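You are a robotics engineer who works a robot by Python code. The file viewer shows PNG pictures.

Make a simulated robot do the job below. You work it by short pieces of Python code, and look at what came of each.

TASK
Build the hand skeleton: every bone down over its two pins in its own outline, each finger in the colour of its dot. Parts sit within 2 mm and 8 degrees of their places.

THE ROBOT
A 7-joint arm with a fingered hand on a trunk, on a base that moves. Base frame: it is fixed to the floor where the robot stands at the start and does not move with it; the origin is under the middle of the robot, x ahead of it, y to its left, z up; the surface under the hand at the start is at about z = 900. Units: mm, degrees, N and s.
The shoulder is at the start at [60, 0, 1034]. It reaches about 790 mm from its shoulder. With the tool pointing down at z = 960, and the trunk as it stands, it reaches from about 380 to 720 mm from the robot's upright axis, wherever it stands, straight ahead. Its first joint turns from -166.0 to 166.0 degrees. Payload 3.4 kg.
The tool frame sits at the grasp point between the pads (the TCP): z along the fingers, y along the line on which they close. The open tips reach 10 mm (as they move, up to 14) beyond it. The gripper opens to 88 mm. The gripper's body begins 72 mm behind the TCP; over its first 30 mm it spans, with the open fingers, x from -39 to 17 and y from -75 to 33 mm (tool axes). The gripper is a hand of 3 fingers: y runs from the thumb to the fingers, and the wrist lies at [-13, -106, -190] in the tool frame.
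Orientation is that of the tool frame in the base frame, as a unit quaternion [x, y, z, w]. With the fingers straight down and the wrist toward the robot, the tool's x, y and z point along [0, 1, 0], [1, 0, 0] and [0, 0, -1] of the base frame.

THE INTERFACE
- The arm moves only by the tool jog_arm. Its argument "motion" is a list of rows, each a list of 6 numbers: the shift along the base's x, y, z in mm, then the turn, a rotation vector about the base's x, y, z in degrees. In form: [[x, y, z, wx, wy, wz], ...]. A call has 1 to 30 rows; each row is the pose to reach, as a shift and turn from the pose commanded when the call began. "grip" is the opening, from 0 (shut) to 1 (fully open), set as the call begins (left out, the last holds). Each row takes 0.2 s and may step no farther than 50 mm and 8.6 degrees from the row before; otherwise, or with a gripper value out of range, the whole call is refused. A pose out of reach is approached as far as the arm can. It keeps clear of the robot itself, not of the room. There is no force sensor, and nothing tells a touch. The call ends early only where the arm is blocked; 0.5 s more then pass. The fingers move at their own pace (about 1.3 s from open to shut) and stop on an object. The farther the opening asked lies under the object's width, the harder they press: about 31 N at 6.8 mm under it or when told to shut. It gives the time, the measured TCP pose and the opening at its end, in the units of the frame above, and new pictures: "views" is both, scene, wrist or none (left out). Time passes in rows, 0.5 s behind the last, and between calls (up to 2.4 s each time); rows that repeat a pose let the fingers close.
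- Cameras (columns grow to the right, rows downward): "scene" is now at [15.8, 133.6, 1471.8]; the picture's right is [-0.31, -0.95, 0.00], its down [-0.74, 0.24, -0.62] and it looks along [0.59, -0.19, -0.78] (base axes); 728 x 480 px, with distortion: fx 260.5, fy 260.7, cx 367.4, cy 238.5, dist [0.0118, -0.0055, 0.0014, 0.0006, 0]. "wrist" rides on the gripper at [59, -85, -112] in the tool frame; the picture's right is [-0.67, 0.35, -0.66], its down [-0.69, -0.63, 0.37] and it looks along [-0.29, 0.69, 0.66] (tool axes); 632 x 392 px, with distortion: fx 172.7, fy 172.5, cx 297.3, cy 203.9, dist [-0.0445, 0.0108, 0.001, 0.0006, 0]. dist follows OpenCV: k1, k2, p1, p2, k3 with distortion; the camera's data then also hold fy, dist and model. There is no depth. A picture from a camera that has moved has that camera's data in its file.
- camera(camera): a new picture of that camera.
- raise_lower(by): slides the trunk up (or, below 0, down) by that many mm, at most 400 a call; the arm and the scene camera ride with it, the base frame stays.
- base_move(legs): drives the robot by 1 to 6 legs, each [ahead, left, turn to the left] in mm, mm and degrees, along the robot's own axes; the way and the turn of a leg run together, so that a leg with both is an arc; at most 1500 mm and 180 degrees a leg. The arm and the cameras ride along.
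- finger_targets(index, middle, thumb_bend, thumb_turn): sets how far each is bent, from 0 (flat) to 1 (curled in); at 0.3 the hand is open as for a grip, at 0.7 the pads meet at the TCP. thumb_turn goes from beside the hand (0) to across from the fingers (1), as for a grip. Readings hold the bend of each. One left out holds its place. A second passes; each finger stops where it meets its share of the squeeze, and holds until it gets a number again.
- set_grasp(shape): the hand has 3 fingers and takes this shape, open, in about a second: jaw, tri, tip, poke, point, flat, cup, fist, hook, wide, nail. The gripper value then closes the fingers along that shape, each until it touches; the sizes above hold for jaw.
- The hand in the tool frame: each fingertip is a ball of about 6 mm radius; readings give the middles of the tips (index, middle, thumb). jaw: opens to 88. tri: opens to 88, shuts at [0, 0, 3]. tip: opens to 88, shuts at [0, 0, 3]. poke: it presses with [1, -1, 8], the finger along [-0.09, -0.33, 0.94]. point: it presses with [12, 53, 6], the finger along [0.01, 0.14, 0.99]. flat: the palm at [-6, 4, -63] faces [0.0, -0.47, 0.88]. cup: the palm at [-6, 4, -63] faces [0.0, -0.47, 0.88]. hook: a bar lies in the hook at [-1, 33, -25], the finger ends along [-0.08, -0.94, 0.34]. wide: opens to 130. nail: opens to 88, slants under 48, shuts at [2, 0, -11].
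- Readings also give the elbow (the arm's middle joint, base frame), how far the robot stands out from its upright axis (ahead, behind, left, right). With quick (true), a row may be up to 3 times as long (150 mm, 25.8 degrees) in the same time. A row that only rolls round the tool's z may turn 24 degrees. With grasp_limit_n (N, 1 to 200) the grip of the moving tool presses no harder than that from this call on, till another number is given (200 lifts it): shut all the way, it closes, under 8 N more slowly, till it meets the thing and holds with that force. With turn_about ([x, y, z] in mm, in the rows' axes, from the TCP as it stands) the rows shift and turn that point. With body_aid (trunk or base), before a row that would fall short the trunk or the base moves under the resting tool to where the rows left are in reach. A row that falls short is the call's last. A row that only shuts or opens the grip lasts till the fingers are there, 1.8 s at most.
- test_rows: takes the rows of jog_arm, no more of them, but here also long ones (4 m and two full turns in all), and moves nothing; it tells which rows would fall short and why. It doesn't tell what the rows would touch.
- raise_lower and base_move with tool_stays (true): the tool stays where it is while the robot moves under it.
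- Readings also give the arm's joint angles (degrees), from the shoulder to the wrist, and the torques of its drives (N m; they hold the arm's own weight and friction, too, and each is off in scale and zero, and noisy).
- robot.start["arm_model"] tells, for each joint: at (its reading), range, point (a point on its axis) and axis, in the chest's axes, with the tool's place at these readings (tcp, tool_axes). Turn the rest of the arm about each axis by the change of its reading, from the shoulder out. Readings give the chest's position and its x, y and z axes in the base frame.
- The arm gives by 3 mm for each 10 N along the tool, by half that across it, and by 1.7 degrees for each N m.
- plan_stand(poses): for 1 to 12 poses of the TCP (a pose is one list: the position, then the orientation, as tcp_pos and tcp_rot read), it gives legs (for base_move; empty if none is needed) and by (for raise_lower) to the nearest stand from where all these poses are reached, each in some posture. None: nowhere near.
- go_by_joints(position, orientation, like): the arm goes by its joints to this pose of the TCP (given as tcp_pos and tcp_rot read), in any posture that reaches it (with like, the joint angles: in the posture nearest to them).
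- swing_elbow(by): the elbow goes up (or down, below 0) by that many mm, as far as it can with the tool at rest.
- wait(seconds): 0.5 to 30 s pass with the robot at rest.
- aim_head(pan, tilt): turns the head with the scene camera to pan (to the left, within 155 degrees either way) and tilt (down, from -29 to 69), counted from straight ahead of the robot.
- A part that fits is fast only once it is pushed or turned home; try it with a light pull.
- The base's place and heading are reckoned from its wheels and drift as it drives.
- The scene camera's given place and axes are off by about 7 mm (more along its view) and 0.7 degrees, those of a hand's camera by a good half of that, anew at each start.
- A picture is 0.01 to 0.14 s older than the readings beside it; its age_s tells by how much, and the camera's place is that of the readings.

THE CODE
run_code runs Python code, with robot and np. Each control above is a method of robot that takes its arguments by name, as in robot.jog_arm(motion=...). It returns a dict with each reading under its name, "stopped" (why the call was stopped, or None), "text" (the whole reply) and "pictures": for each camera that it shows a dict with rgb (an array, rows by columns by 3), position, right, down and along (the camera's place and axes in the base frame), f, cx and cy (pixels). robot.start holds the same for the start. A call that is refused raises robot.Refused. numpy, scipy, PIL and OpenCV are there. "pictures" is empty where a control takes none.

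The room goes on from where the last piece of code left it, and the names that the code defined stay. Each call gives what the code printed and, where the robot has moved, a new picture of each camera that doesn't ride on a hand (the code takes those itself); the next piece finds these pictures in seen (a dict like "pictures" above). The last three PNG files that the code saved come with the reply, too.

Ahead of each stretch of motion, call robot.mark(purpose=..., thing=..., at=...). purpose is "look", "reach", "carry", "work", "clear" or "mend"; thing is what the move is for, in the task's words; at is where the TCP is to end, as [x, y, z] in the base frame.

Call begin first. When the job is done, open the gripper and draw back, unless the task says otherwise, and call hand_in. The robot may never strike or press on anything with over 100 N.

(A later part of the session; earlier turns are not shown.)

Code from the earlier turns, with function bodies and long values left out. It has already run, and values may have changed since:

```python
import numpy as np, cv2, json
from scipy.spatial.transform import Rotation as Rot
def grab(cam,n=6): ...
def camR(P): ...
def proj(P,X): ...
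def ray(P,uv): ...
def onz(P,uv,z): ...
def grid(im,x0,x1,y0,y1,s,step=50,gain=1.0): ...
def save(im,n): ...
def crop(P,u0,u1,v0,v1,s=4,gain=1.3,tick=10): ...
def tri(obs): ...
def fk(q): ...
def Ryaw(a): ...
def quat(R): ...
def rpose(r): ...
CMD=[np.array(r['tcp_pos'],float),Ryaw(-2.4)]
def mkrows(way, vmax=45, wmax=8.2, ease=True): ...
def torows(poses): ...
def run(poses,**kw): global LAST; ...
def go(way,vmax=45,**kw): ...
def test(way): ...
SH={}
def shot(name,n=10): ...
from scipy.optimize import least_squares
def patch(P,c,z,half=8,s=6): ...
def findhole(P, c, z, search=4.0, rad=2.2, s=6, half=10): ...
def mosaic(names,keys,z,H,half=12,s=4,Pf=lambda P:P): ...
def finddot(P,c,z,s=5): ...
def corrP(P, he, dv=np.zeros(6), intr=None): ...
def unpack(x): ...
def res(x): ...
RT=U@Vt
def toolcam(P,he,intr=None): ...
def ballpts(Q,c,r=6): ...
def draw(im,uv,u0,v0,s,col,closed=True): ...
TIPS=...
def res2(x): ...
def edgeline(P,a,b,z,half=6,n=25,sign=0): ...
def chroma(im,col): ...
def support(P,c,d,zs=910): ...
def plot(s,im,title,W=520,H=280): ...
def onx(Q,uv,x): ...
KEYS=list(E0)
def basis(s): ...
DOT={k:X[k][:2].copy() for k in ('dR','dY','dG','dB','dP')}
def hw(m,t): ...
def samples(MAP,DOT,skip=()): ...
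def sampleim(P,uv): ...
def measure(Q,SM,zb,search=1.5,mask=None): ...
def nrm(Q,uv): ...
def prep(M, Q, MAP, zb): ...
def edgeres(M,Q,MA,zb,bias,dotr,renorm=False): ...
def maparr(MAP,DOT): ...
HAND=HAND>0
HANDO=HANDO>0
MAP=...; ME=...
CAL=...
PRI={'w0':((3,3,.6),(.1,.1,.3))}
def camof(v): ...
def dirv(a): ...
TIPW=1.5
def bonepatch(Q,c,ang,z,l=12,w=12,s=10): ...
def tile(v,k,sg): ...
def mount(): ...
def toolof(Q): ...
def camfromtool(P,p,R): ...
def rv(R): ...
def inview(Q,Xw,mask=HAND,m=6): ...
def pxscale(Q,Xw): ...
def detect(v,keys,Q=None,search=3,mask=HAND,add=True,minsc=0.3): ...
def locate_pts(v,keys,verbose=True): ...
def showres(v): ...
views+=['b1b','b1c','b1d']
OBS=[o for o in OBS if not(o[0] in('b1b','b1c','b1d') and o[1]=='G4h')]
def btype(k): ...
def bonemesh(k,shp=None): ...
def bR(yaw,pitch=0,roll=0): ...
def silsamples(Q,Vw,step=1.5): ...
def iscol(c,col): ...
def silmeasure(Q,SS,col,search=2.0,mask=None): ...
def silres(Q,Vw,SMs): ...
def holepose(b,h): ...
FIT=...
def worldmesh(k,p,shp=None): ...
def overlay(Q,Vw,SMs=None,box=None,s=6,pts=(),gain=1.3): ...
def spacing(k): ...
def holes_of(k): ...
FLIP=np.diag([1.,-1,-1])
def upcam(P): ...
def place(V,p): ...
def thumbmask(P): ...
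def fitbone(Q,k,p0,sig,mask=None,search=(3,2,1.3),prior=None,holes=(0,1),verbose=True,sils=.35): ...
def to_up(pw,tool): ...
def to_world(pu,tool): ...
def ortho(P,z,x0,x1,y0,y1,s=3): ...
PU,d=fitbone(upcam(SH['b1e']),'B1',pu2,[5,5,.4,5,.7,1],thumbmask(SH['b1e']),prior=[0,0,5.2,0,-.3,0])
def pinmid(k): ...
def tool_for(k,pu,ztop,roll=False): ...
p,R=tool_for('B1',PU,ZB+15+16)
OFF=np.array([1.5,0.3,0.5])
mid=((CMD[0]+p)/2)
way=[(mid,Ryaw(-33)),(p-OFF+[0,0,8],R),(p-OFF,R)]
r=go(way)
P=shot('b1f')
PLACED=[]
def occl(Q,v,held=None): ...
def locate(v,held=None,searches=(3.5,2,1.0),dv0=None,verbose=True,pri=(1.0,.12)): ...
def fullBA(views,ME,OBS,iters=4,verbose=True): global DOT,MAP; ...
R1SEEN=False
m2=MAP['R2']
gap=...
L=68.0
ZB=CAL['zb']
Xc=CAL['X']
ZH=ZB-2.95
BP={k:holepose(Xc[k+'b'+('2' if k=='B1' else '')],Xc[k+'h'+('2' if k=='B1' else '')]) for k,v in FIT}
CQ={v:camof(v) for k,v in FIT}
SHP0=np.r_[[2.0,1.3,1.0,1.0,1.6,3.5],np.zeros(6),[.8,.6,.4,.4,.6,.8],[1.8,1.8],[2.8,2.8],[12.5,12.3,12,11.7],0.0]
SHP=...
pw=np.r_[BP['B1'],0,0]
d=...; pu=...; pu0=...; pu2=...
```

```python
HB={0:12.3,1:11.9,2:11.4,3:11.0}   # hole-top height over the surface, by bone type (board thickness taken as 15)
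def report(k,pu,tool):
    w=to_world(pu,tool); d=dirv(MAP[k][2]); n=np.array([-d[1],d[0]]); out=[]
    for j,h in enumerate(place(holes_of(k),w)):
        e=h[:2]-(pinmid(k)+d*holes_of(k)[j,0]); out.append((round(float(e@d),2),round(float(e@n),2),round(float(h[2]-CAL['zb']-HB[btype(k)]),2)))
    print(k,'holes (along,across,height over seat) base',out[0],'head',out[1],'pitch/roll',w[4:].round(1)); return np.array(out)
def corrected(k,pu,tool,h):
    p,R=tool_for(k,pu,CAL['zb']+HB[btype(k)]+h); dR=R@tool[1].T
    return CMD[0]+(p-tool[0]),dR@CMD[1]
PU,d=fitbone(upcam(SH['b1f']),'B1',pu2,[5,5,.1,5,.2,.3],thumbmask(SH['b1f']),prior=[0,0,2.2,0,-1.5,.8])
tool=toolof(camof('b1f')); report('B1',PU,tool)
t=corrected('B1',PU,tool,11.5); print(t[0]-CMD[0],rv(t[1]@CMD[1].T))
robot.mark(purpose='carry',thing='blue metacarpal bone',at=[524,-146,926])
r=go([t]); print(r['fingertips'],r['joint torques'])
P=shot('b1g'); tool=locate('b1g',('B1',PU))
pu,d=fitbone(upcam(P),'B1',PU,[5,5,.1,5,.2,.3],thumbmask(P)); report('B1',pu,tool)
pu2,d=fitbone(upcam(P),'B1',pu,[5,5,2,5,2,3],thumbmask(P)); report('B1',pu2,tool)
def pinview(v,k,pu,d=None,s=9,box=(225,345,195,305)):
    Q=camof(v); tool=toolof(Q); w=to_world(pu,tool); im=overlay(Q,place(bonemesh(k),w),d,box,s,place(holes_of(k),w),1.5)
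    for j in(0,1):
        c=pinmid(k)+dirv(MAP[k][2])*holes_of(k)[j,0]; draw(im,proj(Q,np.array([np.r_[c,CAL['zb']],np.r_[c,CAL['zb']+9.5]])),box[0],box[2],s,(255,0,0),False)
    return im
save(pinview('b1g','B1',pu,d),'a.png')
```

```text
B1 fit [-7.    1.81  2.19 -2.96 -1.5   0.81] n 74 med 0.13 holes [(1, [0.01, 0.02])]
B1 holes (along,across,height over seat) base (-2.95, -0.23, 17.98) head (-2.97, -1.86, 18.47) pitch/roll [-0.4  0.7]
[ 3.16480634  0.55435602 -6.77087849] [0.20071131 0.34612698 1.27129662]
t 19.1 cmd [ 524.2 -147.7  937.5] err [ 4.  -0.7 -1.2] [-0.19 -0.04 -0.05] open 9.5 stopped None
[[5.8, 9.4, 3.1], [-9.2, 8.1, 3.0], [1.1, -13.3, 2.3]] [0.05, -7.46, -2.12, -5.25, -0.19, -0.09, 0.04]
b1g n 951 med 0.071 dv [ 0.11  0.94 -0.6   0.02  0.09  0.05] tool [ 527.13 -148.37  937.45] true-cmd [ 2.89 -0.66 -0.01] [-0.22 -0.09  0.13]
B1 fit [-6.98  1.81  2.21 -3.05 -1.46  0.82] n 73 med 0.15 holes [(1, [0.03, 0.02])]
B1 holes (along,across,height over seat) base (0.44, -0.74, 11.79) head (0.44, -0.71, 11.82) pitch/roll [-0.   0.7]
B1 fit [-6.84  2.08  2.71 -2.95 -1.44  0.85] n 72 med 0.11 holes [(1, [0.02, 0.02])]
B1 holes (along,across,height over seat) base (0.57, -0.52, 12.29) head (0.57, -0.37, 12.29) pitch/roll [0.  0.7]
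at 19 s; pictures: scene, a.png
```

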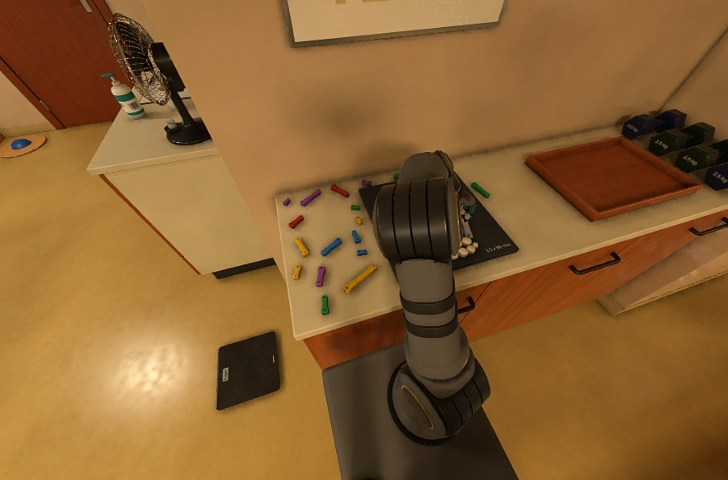

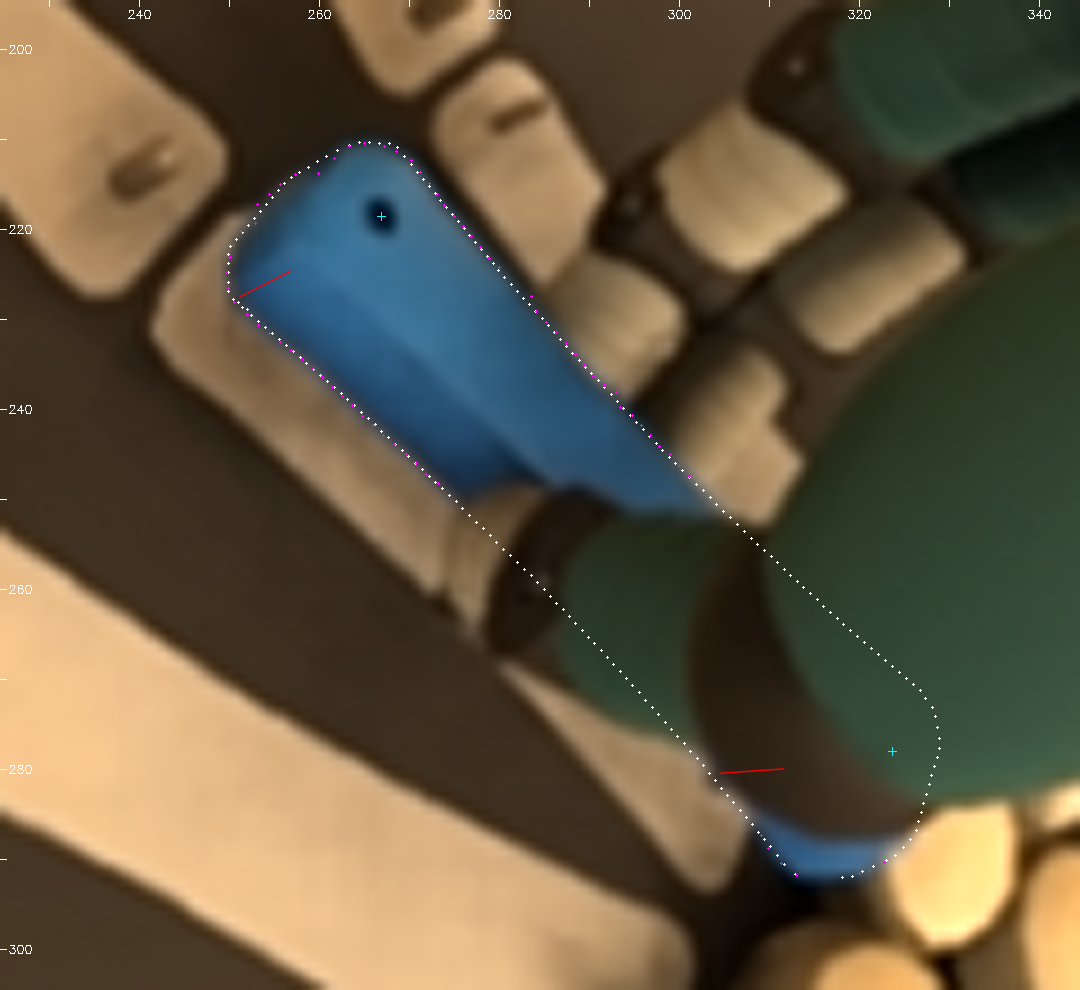

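```python
PU=pu
robot.mark(purpose='work',thing='blue metacarpal bone onto its two pins',at=[527,-148,926])
r=run([corrected('B1',PU,tool,h) for h in(10.3,8,5)]); print(r['fingertips'],r['joint torques'])
P=shot('b1h'); tool=locate('b1h',('B1',PU))
pu,d=fitbone(upcam(P),'B1',PU,[5,5,.1,5,.2,.3],thumbmask(P)); report('B1',pu,tool)
pu2,d=fitbone(upcam(P),'B1',pu,[5,5,2,5,2,3],thumbmask(P)); report('B1',pu2,tool)
save(pinview('b1h','B1',PU,d),'a.png')
```

```text
t 20.7 cmd [ 524.  -146.9  930.7] err [3.6 0.3 0.8] [-0.3  -0.04 -0.03] open 9.5 stopped None
[[5.8, 9.4, 3.1], [-9.2, 8.1, 3.0], [1.1, -13.3, 2.3]] [-1.09, -8.09, -1.81, -4.25, 0.0, 0.18, 0.03]
b1h n 922 med 0.068 dv [ 1.05  0.62  0.72 -0.01  0.09 -0.01] tool [ 526.23 -147.27  930.78] true-cmd [ 2.26 -0.36  0.12] [-0.35 -0.11  0.17]
B1 fit [-7.    1.71  2.23 -3.33 -1.4   0.72] n 75 med 0.15 holes [(1, [0.16, -0.05])]
B1 holes (along,across,height over seat) base (-0.69, 0.22, 5.15) head (-0.69, -0.1, 5.13) pitch/roll [0.  0.6]
B1 fit [-6.9   2.    2.48 -3.46 -1.21 -0.59] n 74 med 0.11 holes [(1, [0.04, 0.0])]
B1 holes (along,across,height over seat) base (-0.6, 0.6, 5.52) head (-0.61, 0.11, 5.26) pitch/roll [ 0.2 -0.7]
at 21 s; pictures: scene, a.png
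```

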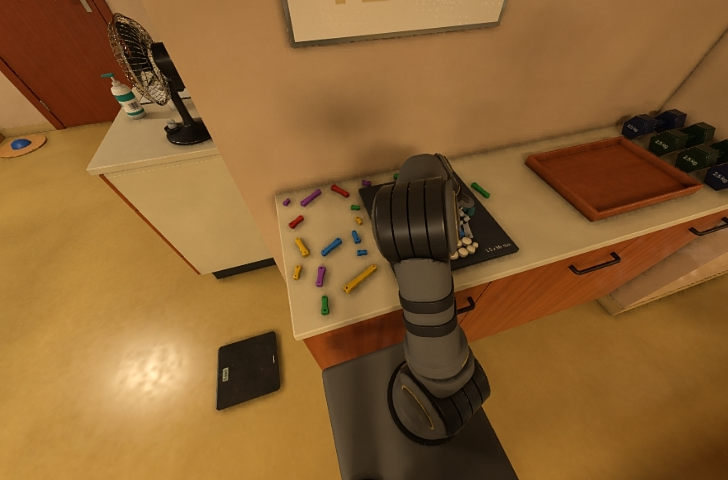

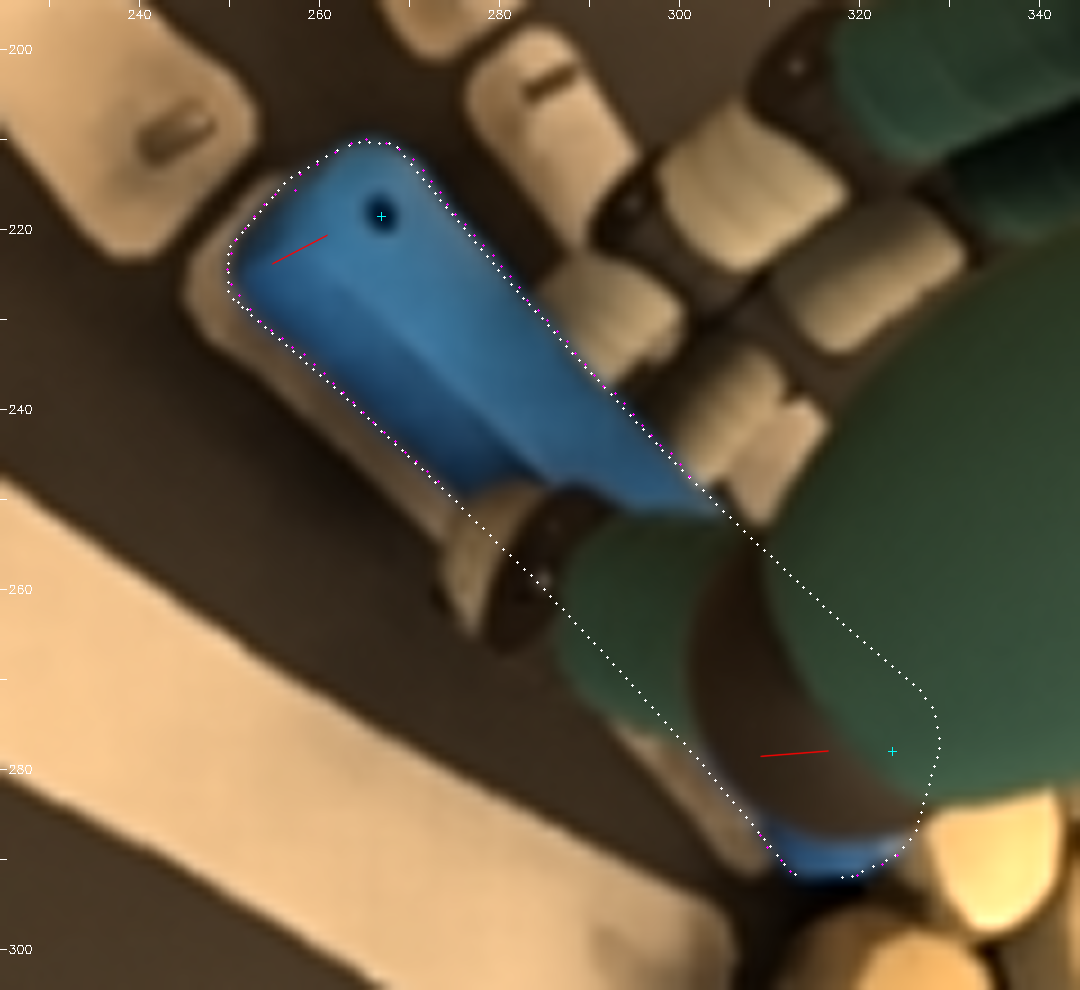

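```python
c0=CMD[0].copy()
r=run([(c0+[0.2,0,-3],CMD[1]),(c0+[0.3,0,-6.2],CMD[1])]); print(r['fingertips'],r['joint torques'])
P=shot('b1i'); tool=locate('b1i',('B1',PU))
pu,d=fitbone(upcam(P),'B1',PU,[5,5,.1,5,.2,.3],thumbmask(P)); report('B1',pu,tool)
pu2,d=fitbone(upcam(P),'B1',pu,[5,5,2,5,2,3],thumbmask(P)); report('B1',pu2,tool)
save(pinview('b1i','B1',PU,d),'a.png')
```

```text
t 21.3 cmd [ 524.3 -146.9  924.5] err [1.4 0.1 2.1] [-0.3  -0.16  0.2 ] open 9.4 stopped None
[[5.8, 9.4, 3.1], [-9.2, 8.1, 3.0], [1.1, -13.3, 2.3]] [-0.29, -6.75, -1.6, -3.54, 0.13, 0.05, -0.02]
b1i n 888 med 0.072 dv [ 0.1  -0.29  0.25  0.    0.02  0.02] tool [ 526.33 -147.2   925.79] true-cmd [ 2.07 -0.3   1.33] [-0.37 -0.14  0.17]
B1 fit [-7.38  1.48  2.21 -3.47 -1.35  0.73] n 74 med 0.15 holes [(1, [0.44, -0.01])]
B1 holes (along,across,height over seat) base (-0.97, 0.15, 0.16) head (-0.97, -0.35, 0.12) pitch/roll [0.  0.6]
B1 fit [-7.44  1.32  1.84 -4.13 -0.13 -0.8 ] n 74 med 0.13 holes [(1, [0.06, 0.01])]
B1 holes (along,across,height over seat) base (-1.02, 0.41, 0.57) head (-1.05, -0.94, -1.04) pitch/roll [ 1.3 -1. ]
at 21 s; pictures: scene, a.png
```

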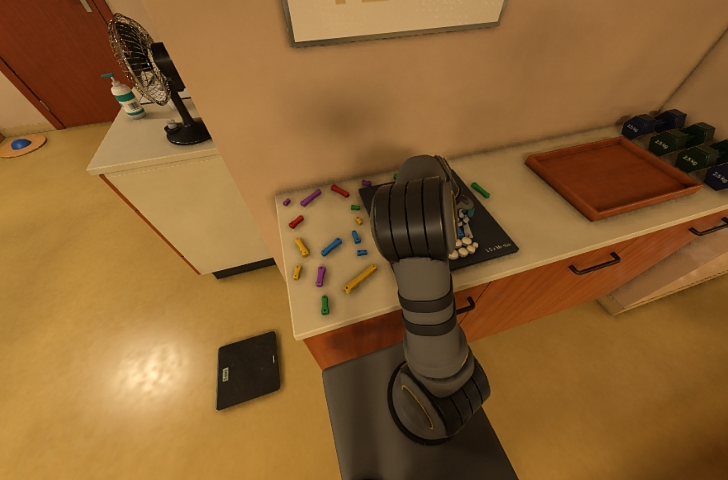

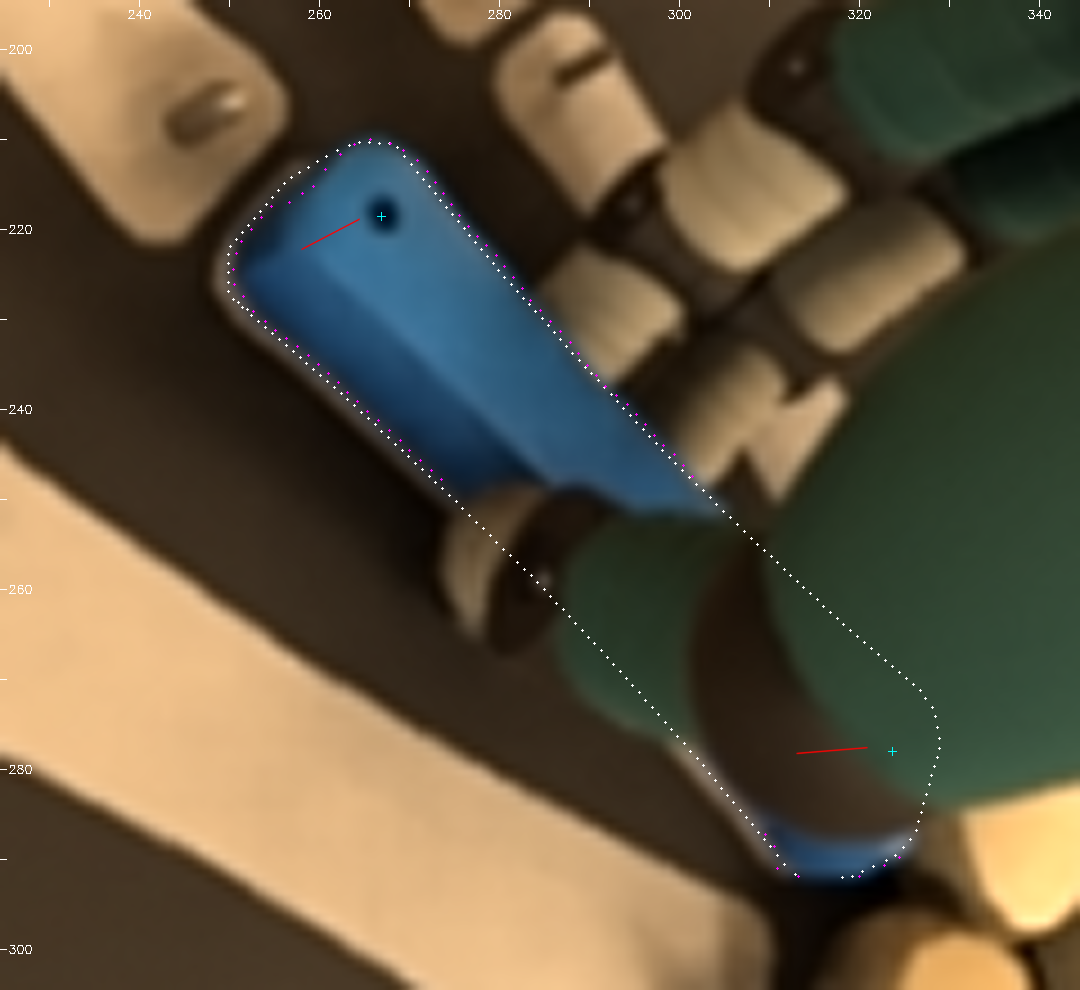

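```python
B=(570,690,-350,-270); T=[]
for v in('b1f','b1i','w1'):
    T.append(grid(ortho(camof(v),ZB-3.1,*B,s=6),*B,6,step=20,gain=1.6))
save(np.hstack(T),'a.png')
B=(750,820,-270,-60); T=[]
for v in('s1','s2','w0'):
    T.append(grid(ortho(camof(v),ZB-3.1,*B,s=6),*B,6,step=20,gain=2.0))
save(np.vstack(T),'b.png')
```

```text
at 21 s; pictures: a.png, b.png
```

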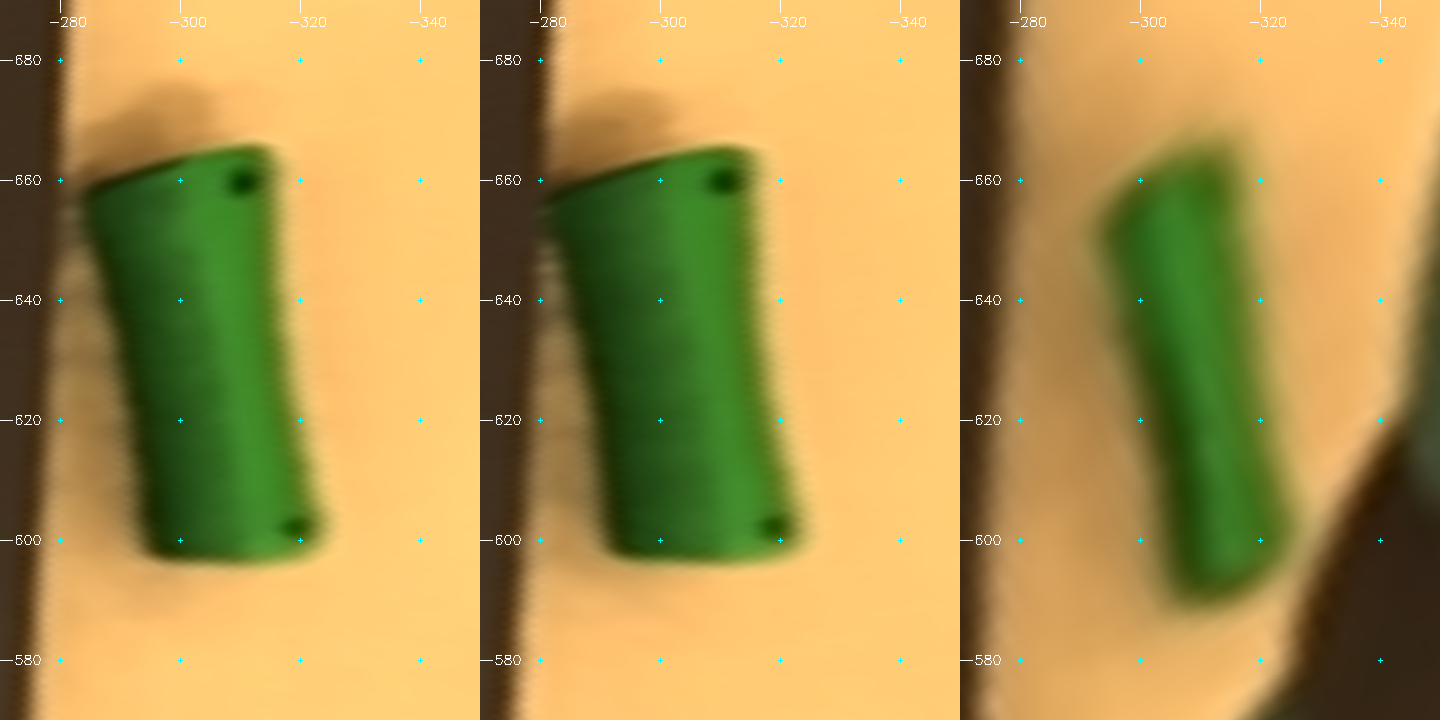

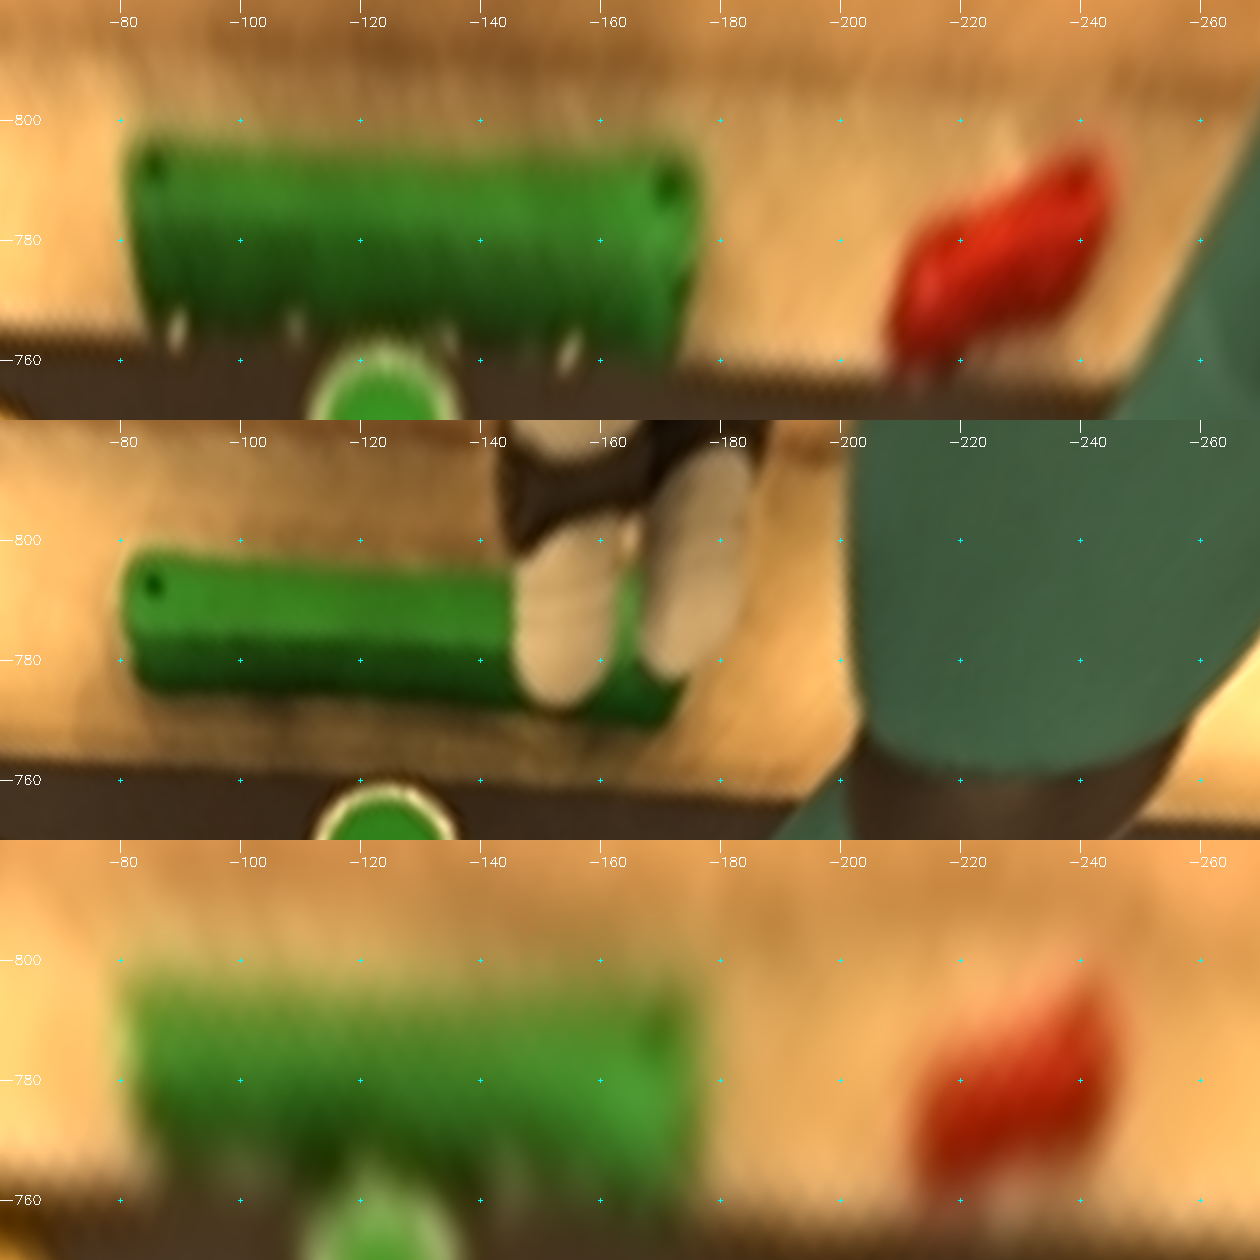

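```python
Xc=CAL['X']
for k in list(Xc):
    ob=[(v,u) for v,kk,u in OBS if kk==k]
    if len(ob)<3 and k[:2]!='B1':
        v,u=max(ob,key=lambda o:pxscale(camof(o[0]),Xc[k])); Xc[k]=onz(camof(v),u,ZB-15+HB[btype(k[:2])])[0]
def addh(k,xy): Xc[k]=np.r_[xy,ZB-15+HB[btype(k[:2])]]
addh('G2b',(659.7,-310.5)); addh('G2h',(602.2,-319.3)); addh('R3b',(790,-239.5)); addh('R3h',(781,-218.7))
addh('G3b',(406,264)); addh('G3h',(437,257.5))
Q=camof('s2'); Xc['R1b']=onz(Q,(187.2,39.2),ZB-2.7)[0]
LOOSE={k:holepose(Xc[k+'b'],Xc[k+'h']) for k in KEYS if k!='B1'}
def wrap(a): return (a+180)%360-180
def yawway(p0,a0,p1,a1,n=None):
    n=n or max(1,int(abs(a1-a0)/60)+1); return [(np.array(p0)+(np.array(p1)-p0)*(i+1)/n,Ryaw(a0+(a1-a0)*(i+1)/n)) for i in range(n)]
def cyaw(R): return np.degrees(np.arctan2(R[1,1],R[0,1]))
for k,b in LOOSE.items():
    print(k,b.round(1),'spacing err',round(np.linalg.norm((Xc[k+'b']-Xc[k+'h'])[:2])-spacing(k),1))
    for o,s in(('L',-90),('R',90)):
        a0=wrap(b[3]+s); a1=wrap(MAP[k][2]+s)
        if abs(a0)>130: continue
        p0=np.r_[b[:2],945]; p1=np.r_[MAP[k][:2],945]; w=yawway(CMD[0]+[0,0,30],cyaw(CMD[1]),p0,a0); n0=len(w); w+=yawway(p0,a0,p1,a1)
        print('   ',o,round(a0),round(a1),'pick row',n0,'of',len(w),test(w).split('fingertips')[0].strip().replace('\n',' | ')[:330])
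```

```text
R1 [ 789.6  112.9  913.  -148.1] spacing err 2.1
    L 122 -57 pick row 4 of 7 would fall short: row 4, 5 (row 4: the arm is stretched; short by 46.0 mm and 151.0 degrees; another posture of the arm reaches the last pose; with body_aid the robot looks for a place from which the rows are in reach)
    R -58 123 pick row 1 of 5 would fall short: row 5 (row 5: joint 1, 6, 7 at its end (1 is at the shoulder); short by 2.0 mm and 3.0 degrees; another posture of the arm reaches the last pose; with body_aid the robot looks for a place from which the rows are in reach)
R2 [707.2 271.2 912.8 -56.8] spacing err 1.0
    R 33 123 pick row 3 of 5 would fall short: row 5 (row 5: joint 6, 7 at its end (1 is at the shoulder); short by 11.0 mm and 22.0 degrees; another posture of the arm reaches the last pose; with body_aid the robot looks for a place from which the rows are in reach)
R3 [ 785.5 -229.1  911.7  113.4] spacing err -0.0
    L 23 -57 pick row 3 of 5 would fall short: row 3, 4 (row 3: the arm is stretched; short by 55.0 mm and 24.0 degrees; another posture of the arm reaches the last pose; with body_aid the robot looks for a place from which the rows are in reach)
Y1 [461.6 158.3 913.  -68. ] spacing err -0.0
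    R 22 96 pick row 3 of 5 would fall short: row 2, 3, 4, 5 (row 2: joint 4 at its end (1 is at the shoulder); short by 8.0 mm and 3.0 degrees; another posture of the arm reaches the last pose; with body_aid the robot looks for a place from which the rows are in reach)
Y2 [609.1 276.8 912.5  11.4] spacing err -0.1
    L -79 -84 pick row 1 of 2 every row is in reach
    R 101 96 pick row 4 of 5 would fall short: row 4, 5 (row 4: joint 6 at its end (1 is at the shoulder); short by 38.0 mm and 106.0 degrees; another posture of the arm reaches the last pose; with body_aid the robot looks for a place from which the rows are in reach)
Y3 [533.6 303.5 912.  159. ] spacing err -0.2
    L 69 -84 pick row 3 of 6 every row is in reach
    R -111 96 pick row 1 of 5 would fall short: row 5 (row 5: joint 6 at its end (1 is at the shoulder); short by 39.0 mm and 120.0 degrees; no clear posture reaches the last pose from here; it does with the base 100.0 mm ahead and 0.0 to the left; it does with the tool turned by [3.0, -30.0, 0.0] degrees about the base axes; with body_aid the robot looks fo
Y4 [ 645.    98.6  911.6 -169.5] spacing err -0.3
    L 101 -84 pick row 4 of 8 would fall short: row 4, 5 (row 4: joint 6 at its end (1 is at the shoulder); short by 22.0 mm and 99.0 degrees; another posture of the arm reaches the last pose; with body_aid the robot looks for a place from which the rows are in reach)
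    R -79 96 pick row 1 of 4 would fall short: row 4 (row 4: the arm is stretched; short by 28.0 mm and 142.0 degrees; no clear posture reaches the last pose from here; it does with the base 200.0 mm ahead and 0.0 to the left; it does with the tool turned by [-19.0, -23.0, 0.0] degrees about the base axes; with body_aid the robot looks for a place from whic
G1 [ 790.6 -128.8  913.    87.8] spacing err 0.6
    L -2 -93 pick row 2 of 4 every row is in reach
G2 [ 631.  -314.9  912.6 -171.3] spacing err -0.7
    L 99 -93 pick row 4 of 8 would fall short: row 3, 4, 5, 6 (row 3: the arm is stretched; short by 15.0 mm and 14.0 degrees; another posture of the arm reaches the last pose; with body_aid the robot looks for a place from which the rows are in reach)
    R -81 87 pick row 1 of 4 would fall short: row 4 (row 4: joint 6 at its end (1 is at the shoulder); short by 25.0 mm and 121.0 degrees; another posture of the arm reaches the last pose; with body_aid the robot looks for a place from which the rows are in reach)
G3 [421.5 260.8 912.1 -11.8] spacing err 0.1
    L -102 -93 pick row 1 of 2 every row is in reach
    R 78 87 pick row 3 of 4 would fall short: row 2, 3, 4 (row 2: joint 4 at its end (1 is at the shoulder); short by 98.0 mm and 41.0 degrees; no clear posture reaches the last pose from here; it does with the base 71.0 mm ahead and -71.0 to the left; it does with the tool turned by [-22.0, -20.0, 0.0] degrees about the base axes; with body_aid the robot 
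G4 [ 700.9   90.5  911.7 -118.4] spacing err -0.3
    R -28 87 pick row 2 of 4 would fall short: row 4 (row 4: the arm is stretched; short by 58.0 mm and 164.0 degrees; no clear posture reaches the last pose from here; it does with the base 200.0 mm ahead and 0.0 to the left; with body_aid the robot looks for a place from which the rows are in reach)
B2 [580.7 201.2 912.6 117.5] spacing err -0.2
    L 27 -102 pick row 3 of 6 every row is in reach
B3 [5.909e+02 1.270e+02 9.122e+02 3.000e-01] spacing err 0.0
    L -90 -102 pick row 1 of 2 every row is in reach
    R 90 78 pick row 4 of 5 would fall short: row 4, 5 (row 4: joint 6, 7 at its end (1 is at the shoulder); short by 18.0 mm and 77.0 degrees; no clear posture reaches the last pose from here; it does with the base 71.0 mm ahead and -71.0 to the left; it does with the tool turned by [-25.0, -16.0, 0.0] degrees about the base axes; with body_aid the robot 
B4 [534.5 128.1 911.7 -99.1] spacing err 0.7
    R -9 78 pick row 2 of 4 would fall short: row 4 (row 4: the arm is stretched; short by 61.0 mm and 16.0 degrees; no clear posture reaches the last pose from here; it does with the base 200.0 mm ahead and 0.0 to the left; with body_aid the robot looks for a place from which the rows are in reach)
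P1 [792.3 208.4 913.4 -57.7] spacing err -0.2
    R 32 68 pick row 3 of 4 every row is in reach
P2 [501.4 251.2 912.6 157.4] spacing err 0.1
    L 67 -112 pick row 3 of 6 every row is in reach
    R -113 68 pick row 1 of 5 every row is in reach
P3 [797.5  18.9 912.2  53.1] spacing err 0.1
    L -37 -112 pick row 2 of 4 every row is in reach
P4 [799.7 284.  911.7 -49.6] spacing err -0.5
    R 40 68 pick row 3 of 4 would fall short: row 4 (row 4: the arm is stretched; short by 124.0 mm and 6.0 degrees; no clear posture reaches the last pose from here; it does with the base 200.0 mm ahead and 0.0 to the left; with body_aid the robot looks for a place from which the rows are in reach)
at 21 s; pictures: scene
```

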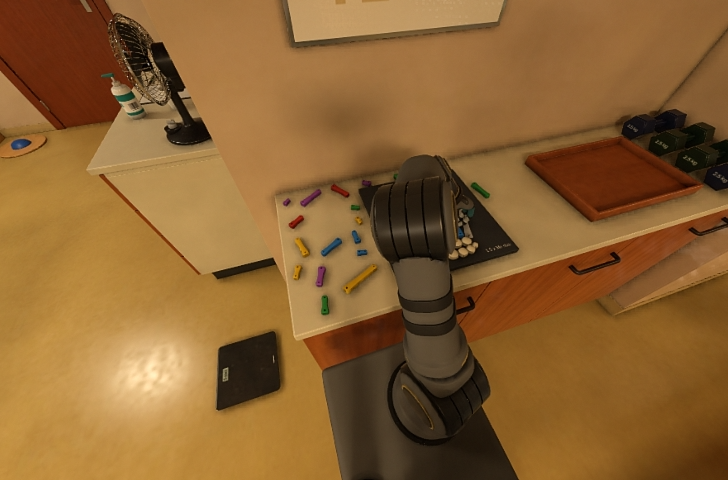

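```python
def torows(poses):
    out=[]; prev=np.zeros(3)
    for p,R in poses:
        w=rv(R@CMD[1].T); a=np.linalg.norm(w)
        if a>1e-6:
            w2=w/a*(a-360)
            if np.linalg.norm(w2-prev)<np.linalg.norm(w-prev): w=w2
        prev=w; out.append([float(v) for v in np.r_[p-CMD[0],w]])
    return out
for k,b in LOOSE.items():
    if k not in('R1','R2','Y1','Y2','Y4','G2','B3'): continue
    for o,s in(('L',-90),('R',90)):
        a0=wrap(b[3]+s); a1=wrap(MAP[k][2]+s)
        if abs(a0)>130: continue
        p0=np.r_[b[:2],945]; p1=np.r_[MAP[k][:2],945]; w=yawway(CMD[0]+[0,0,30],cyaw(CMD[1]),p0,a0); n0=len(w); w+=yawway(p0,a0,p1,a1)
        print(k,o,round(a0),round(a1),'pick row',n0,'of',len(w),test(w).split('fingertips')[0].strip().replace('\n',' | ')[:260])
```

```text
R1 L 122 -57 pick row 4 of 7 would fall short: row 4, 5 (row 4: the arm is stretched; short by 77.0 mm and 46.0 degrees; another posture of the arm reaches the last pose; with body_aid the robot looks for a place from which the rows are in reach)
R1 R -58 123 pick row 1 of 5 every row is in reach
R2 R 33 123 pick row 3 of 5 every row is in reach
Y1 R 22 96 pick row 3 of 5 would fall short: row 2, 3, 4 (row 2: joint 4 at its end (1 is at the shoulder); short by 8.0 mm and 3.0 degrees; another posture of the arm reaches the last pose; with body_aid the robot looks for a place from which the rows are in reach)
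Y2 L -79 -84 pick row 1 of 2 every row is in reach
Y2 R 101 96 pick row 4 of 5 every row is in reach
Y4 L 101 -84 pick row 4 of 8 every row is in reach
Y4 R -79 96 pick row 1 of 4 would fall short: row 4 (row 4: the arm is stretched; short by 23.0 mm and 23.0 degrees; no clear posture reaches the last pose from here; it does with the base 200.0 mm ahead and 0.0 to the left; it does with the tool turned by [-19.0, -23.0, 0.0] degrees abo
G2 L 99 -93 pick row 4 of 8 would fall short: row 3, 4, 5, 6 (row 3: the arm is stretched; short by 15.0 mm and 14.0 degrees; another posture of the arm reaches the last pose; with body_aid the robot looks for a place from which the rows are in reach)
G2 R -81 87 pick row 1 of 4 every row is in reach
B3 L -90 -102 pick row 1 of 2 every row is in reach
B3 R 90 78 pick row 4 of 5 would fall short: row 5 (row 5: the arm is stretched; short by 66.0 mm and 3.0 degrees; no clear posture reaches the last pose from here; it does with the base 71.0 mm ahead and -71.0 to the left; it does with the tool turned by [-25.0, -16.0, 0.0] degrees abo
at 21 s; pictures: scene
```

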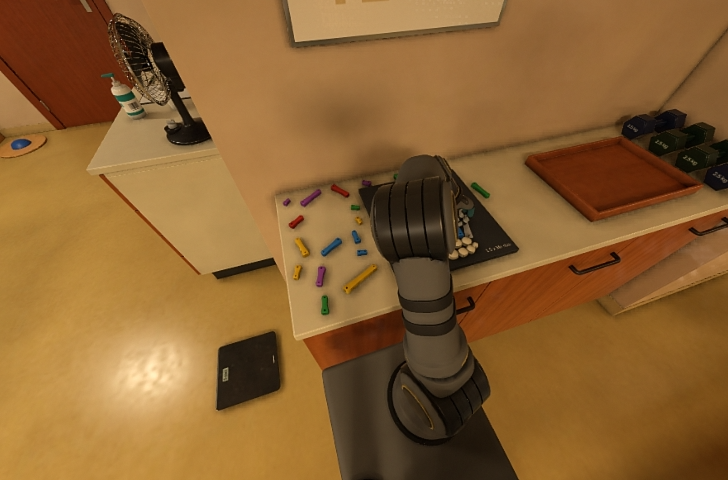

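```python
def Rx(a): return Rot.from_euler('x',a,degrees=True).as_matrix()
def arc(A,B,zmid=None,vmax=44,wmax=8.0,bow=(0,0)):
    (p0,R0),(p1,R1)=A,B; p0=np.array(p0,float); p1=np.array(p1,float); a0=np.degrees(np.arctan2(R0[1,0],R0[0,0]))-90; a1=np.degrees(np.arctan2(R1[1,0],R1[0,0]))-90
    a0=wrap(a0); a1=wrap(a1); e0=rv(Ryaw(a0).T@R0); e1=rv(Ryaw(a1).T@R1)
    hz=0 if zmid is None else max(0,zmid-(p0[2]+p1[2])/2)
    def at(s): return p0+(p1-p0)*s+np.r_[np.array(bow)*np.sin(np.pi*s),hz*np.sin(np.pi*s)**.7 if 0<s<1 else 0],Ryaw(a0+(a1-a0)*s)@Rot.from_rotvec(np.radians(e0+(e1-e0)*s)).as_matrix()
    for n in range(1,80):
        w=np.ones(n)
        if n>2: w[0]=w[-1]=.45
        if n>6: w[1]=w[-2]=.85
        out=[at(min(s,1)) for s in np.cumsum(w)/w.sum()]; out[-1]=(p1,R1); prev=[(p0,R0)]+out
        if all(np.linalg.norm(b[0]-a[0])<=vmax and np.linalg.norm(rv(b[1]@a[1].T))<=wmax for a,b in zip(prev,out)): return out
OFFS=[]
for v in('s1','s2','s3','b1a','b1b','b1d','b1f','b1g','b1h'):
    if v in('b1g','b1h'): locate(v,('B1',PU),verbose=False)
    p,R=toolof(camof(v)); pc,Rc=SH[v]['cmd']; OFFS.append((pc,cyaw(Rc),p-pc,rv(R@Rc.T))); print(v,p.round(1),(p-pc).round(2),rv(R@Rc.T).round(2))
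print('touch',toolof(camof('b1c'))[0].round(2))
def offat(p,a):
    w=np.array([1/(1+(np.linalg.norm(o[0]-p)/80)**2+((o[1]-a)/40)**2)**2 for o in OFFS]); w/=w.sum()
    return w@np.array([o[2] for o in OFFS]),w@np.array([o[3] for o in OFFS])
def cmdfor(p,R):
    dp,dr=offat(p,cyaw(R)); return p-dp,Rot.from_rotvec(np.radians(-dr)).as_matrix()@R
WAIST={k:{0:4.6,1:3.8,2:2.2,3:1.8}[btype(k)] for k in KEYS}; WAIST.update(G1=6.0,R2=2.6,P2=2.6,P3=1.8)
def grasp_pose(k,opt,b,z,tilt=-3,shift=0):
    sg=1 if opt=='L' else -1; a=b[3]-90*sg
    R=Ryaw(a)@Rx(tilt); c=b[:2]+dirv(b[3])*(WAIST[k]+1.6*sg+shift)+dirv(a)*(1.0)
    return np.r_[c,z],R
ZT=ZB-15
def leave(grip=0.26,up=(1.5,2.0,9,24)):
    return [(CMD[0]+[0,0,u],CMD[1]) for u in up]
def approach(k,opt,tilt=-3,z=None,grip=0.26,zmid=962,release=True,back=14,bow=(0,0),name=None):
    p,R=grasp_pose(k,opt,LOOSE[k],z or ZT+42,tilt); p=p-np.r_[dirv(cyaw(R))*back,0]; T=cmdfor(p,R)
    if release:
        robot.mark(purpose='clear',thing=NAMES[PLACED[-1]],at=(CMD[0]+[0,0,24]).round().tolist()); run(leave(),grip=RELG)
    rows=arc(tuple(CMD),T,zmid,bow=bow); t=robot.test_rows(motion=torows(rows[:30]))['text']
    if 'every row is in reach' not in t: print(t); raise RuntimeError('reach')
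    robot.mark(purpose='reach',thing=NAMES[k],at=grasp_pose(k,opt,LOOSE[k],ZT+10)[0].round().tolist())
    return run(rows,grip=grip)
COLN={'R':'red','Y':'yellow','G':'green','B':'blue','P':'purple'}
NAMES={k:COLN[k[0]]+' '+('metacarpal','proximal','middle','distal')[btype(k)]+' bone' for k in KEYS}
PLACED.append('B1'); RELG=0.26
robot.mark(purpose='clear',thing=NAMES['B1'],at=(CMD[0]+[0,0,24]).round().tolist()); r=run(leave(),grip=RELG); print(r['fingertips'])
P=shot('b1j'); locate('b1j')
w=np.r_[pinmid('B1'),ZB+12.3,MAP['B1'][2],0,0]
w2,d=fitbone(camof('b1j'),'B1',w,[3,3,.1,3,.1,.1],thumbmask(P)); print((w2-w).round(2))
save(overlay(camof('b1j'),place(bonemesh('B1'),w),d,(215,345,195,315),8,place(holes_of('B1'),w),1.5),'a.png')
approach('B3','L',release=False)
P=shot('B3a'); save(crop(P,0,632,0,392,2,1.2,20),'b.png')
```

```text
s1 [ 571.  -188.9  979.8] [0.97 1.09 1.77] [ 0.02 -0.15  0.07]
s2 [ 716.3 -149.6  968.2] [1.32 0.42 0.15] [-0.09  0.17 -0.05]
s3 [674.7 171.9 963.8] [ 2.7  -0.11 -1.22] [-0.21 -0.11 -0.16]
b1a [674.3 171.4 917.1] [ 2.5  -0.37 -0.88] [-0.17 -0.1   0.06]
b1b [642.4 226.6 912.2] [ 2.3  -0.62 -0.26] [-0.29 -0.1   0.09]
b1d [642.  226.6 910.6] [ 1.94 -0.56 -0.22] [-0.22 -0.1   0.11]
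b1f [ 523.7 -148.1  943.9] [ 2.63  0.13 -0.31] [-0.11 -0.05  0.03]
b1g [ 527.1 -148.4  937.5] [ 2.89 -0.66 -0.01] [-0.22 -0.09  0.13]
b1h [ 526.2 -147.3  930.8] [ 2.26 -0.36  0.12] [-0.35 -0.11  0.17]
touch [641.83 226.69 909.65]
t 22.6 cmd [ 524.3 -146.9  948.5] err [ 1.7  1.4 -1.3] [-0.29 -0.04  0.2 ] open 22.0 stopped None
[[5.3, 16.8, 4.5], [-9.1, 16.9, 4.0], [0.2, -19.4, 2.4]]
b1j n 950 med 0.063 dv [ 0.65  0.92 -0.65 -0.02  0.02  0.03] tool [ 525.53 -146.03  946.98] true-cmd [ 1.27  0.88 -1.48] [-0.33 -0.11  0.18]
B1 fit [ 5.1949e+02 -1.4479e+02  9.2803e+02 -1.1910e+01  2.0000e-02 -1.0000e-02] n 72 med 0.08 holes [(1, [0.2, 0.02])]
[-0.82 -0.09 -0.01  0.14  0.02 -0.01]
t 25.5 cmd [592.3 140.3 943.1] err [ 4.6 -0.8  0.1] [ 0.04  0.03 -0.21] open 22.1 stopped None
at 26 s; pictures: scene, a.png, b.png
```

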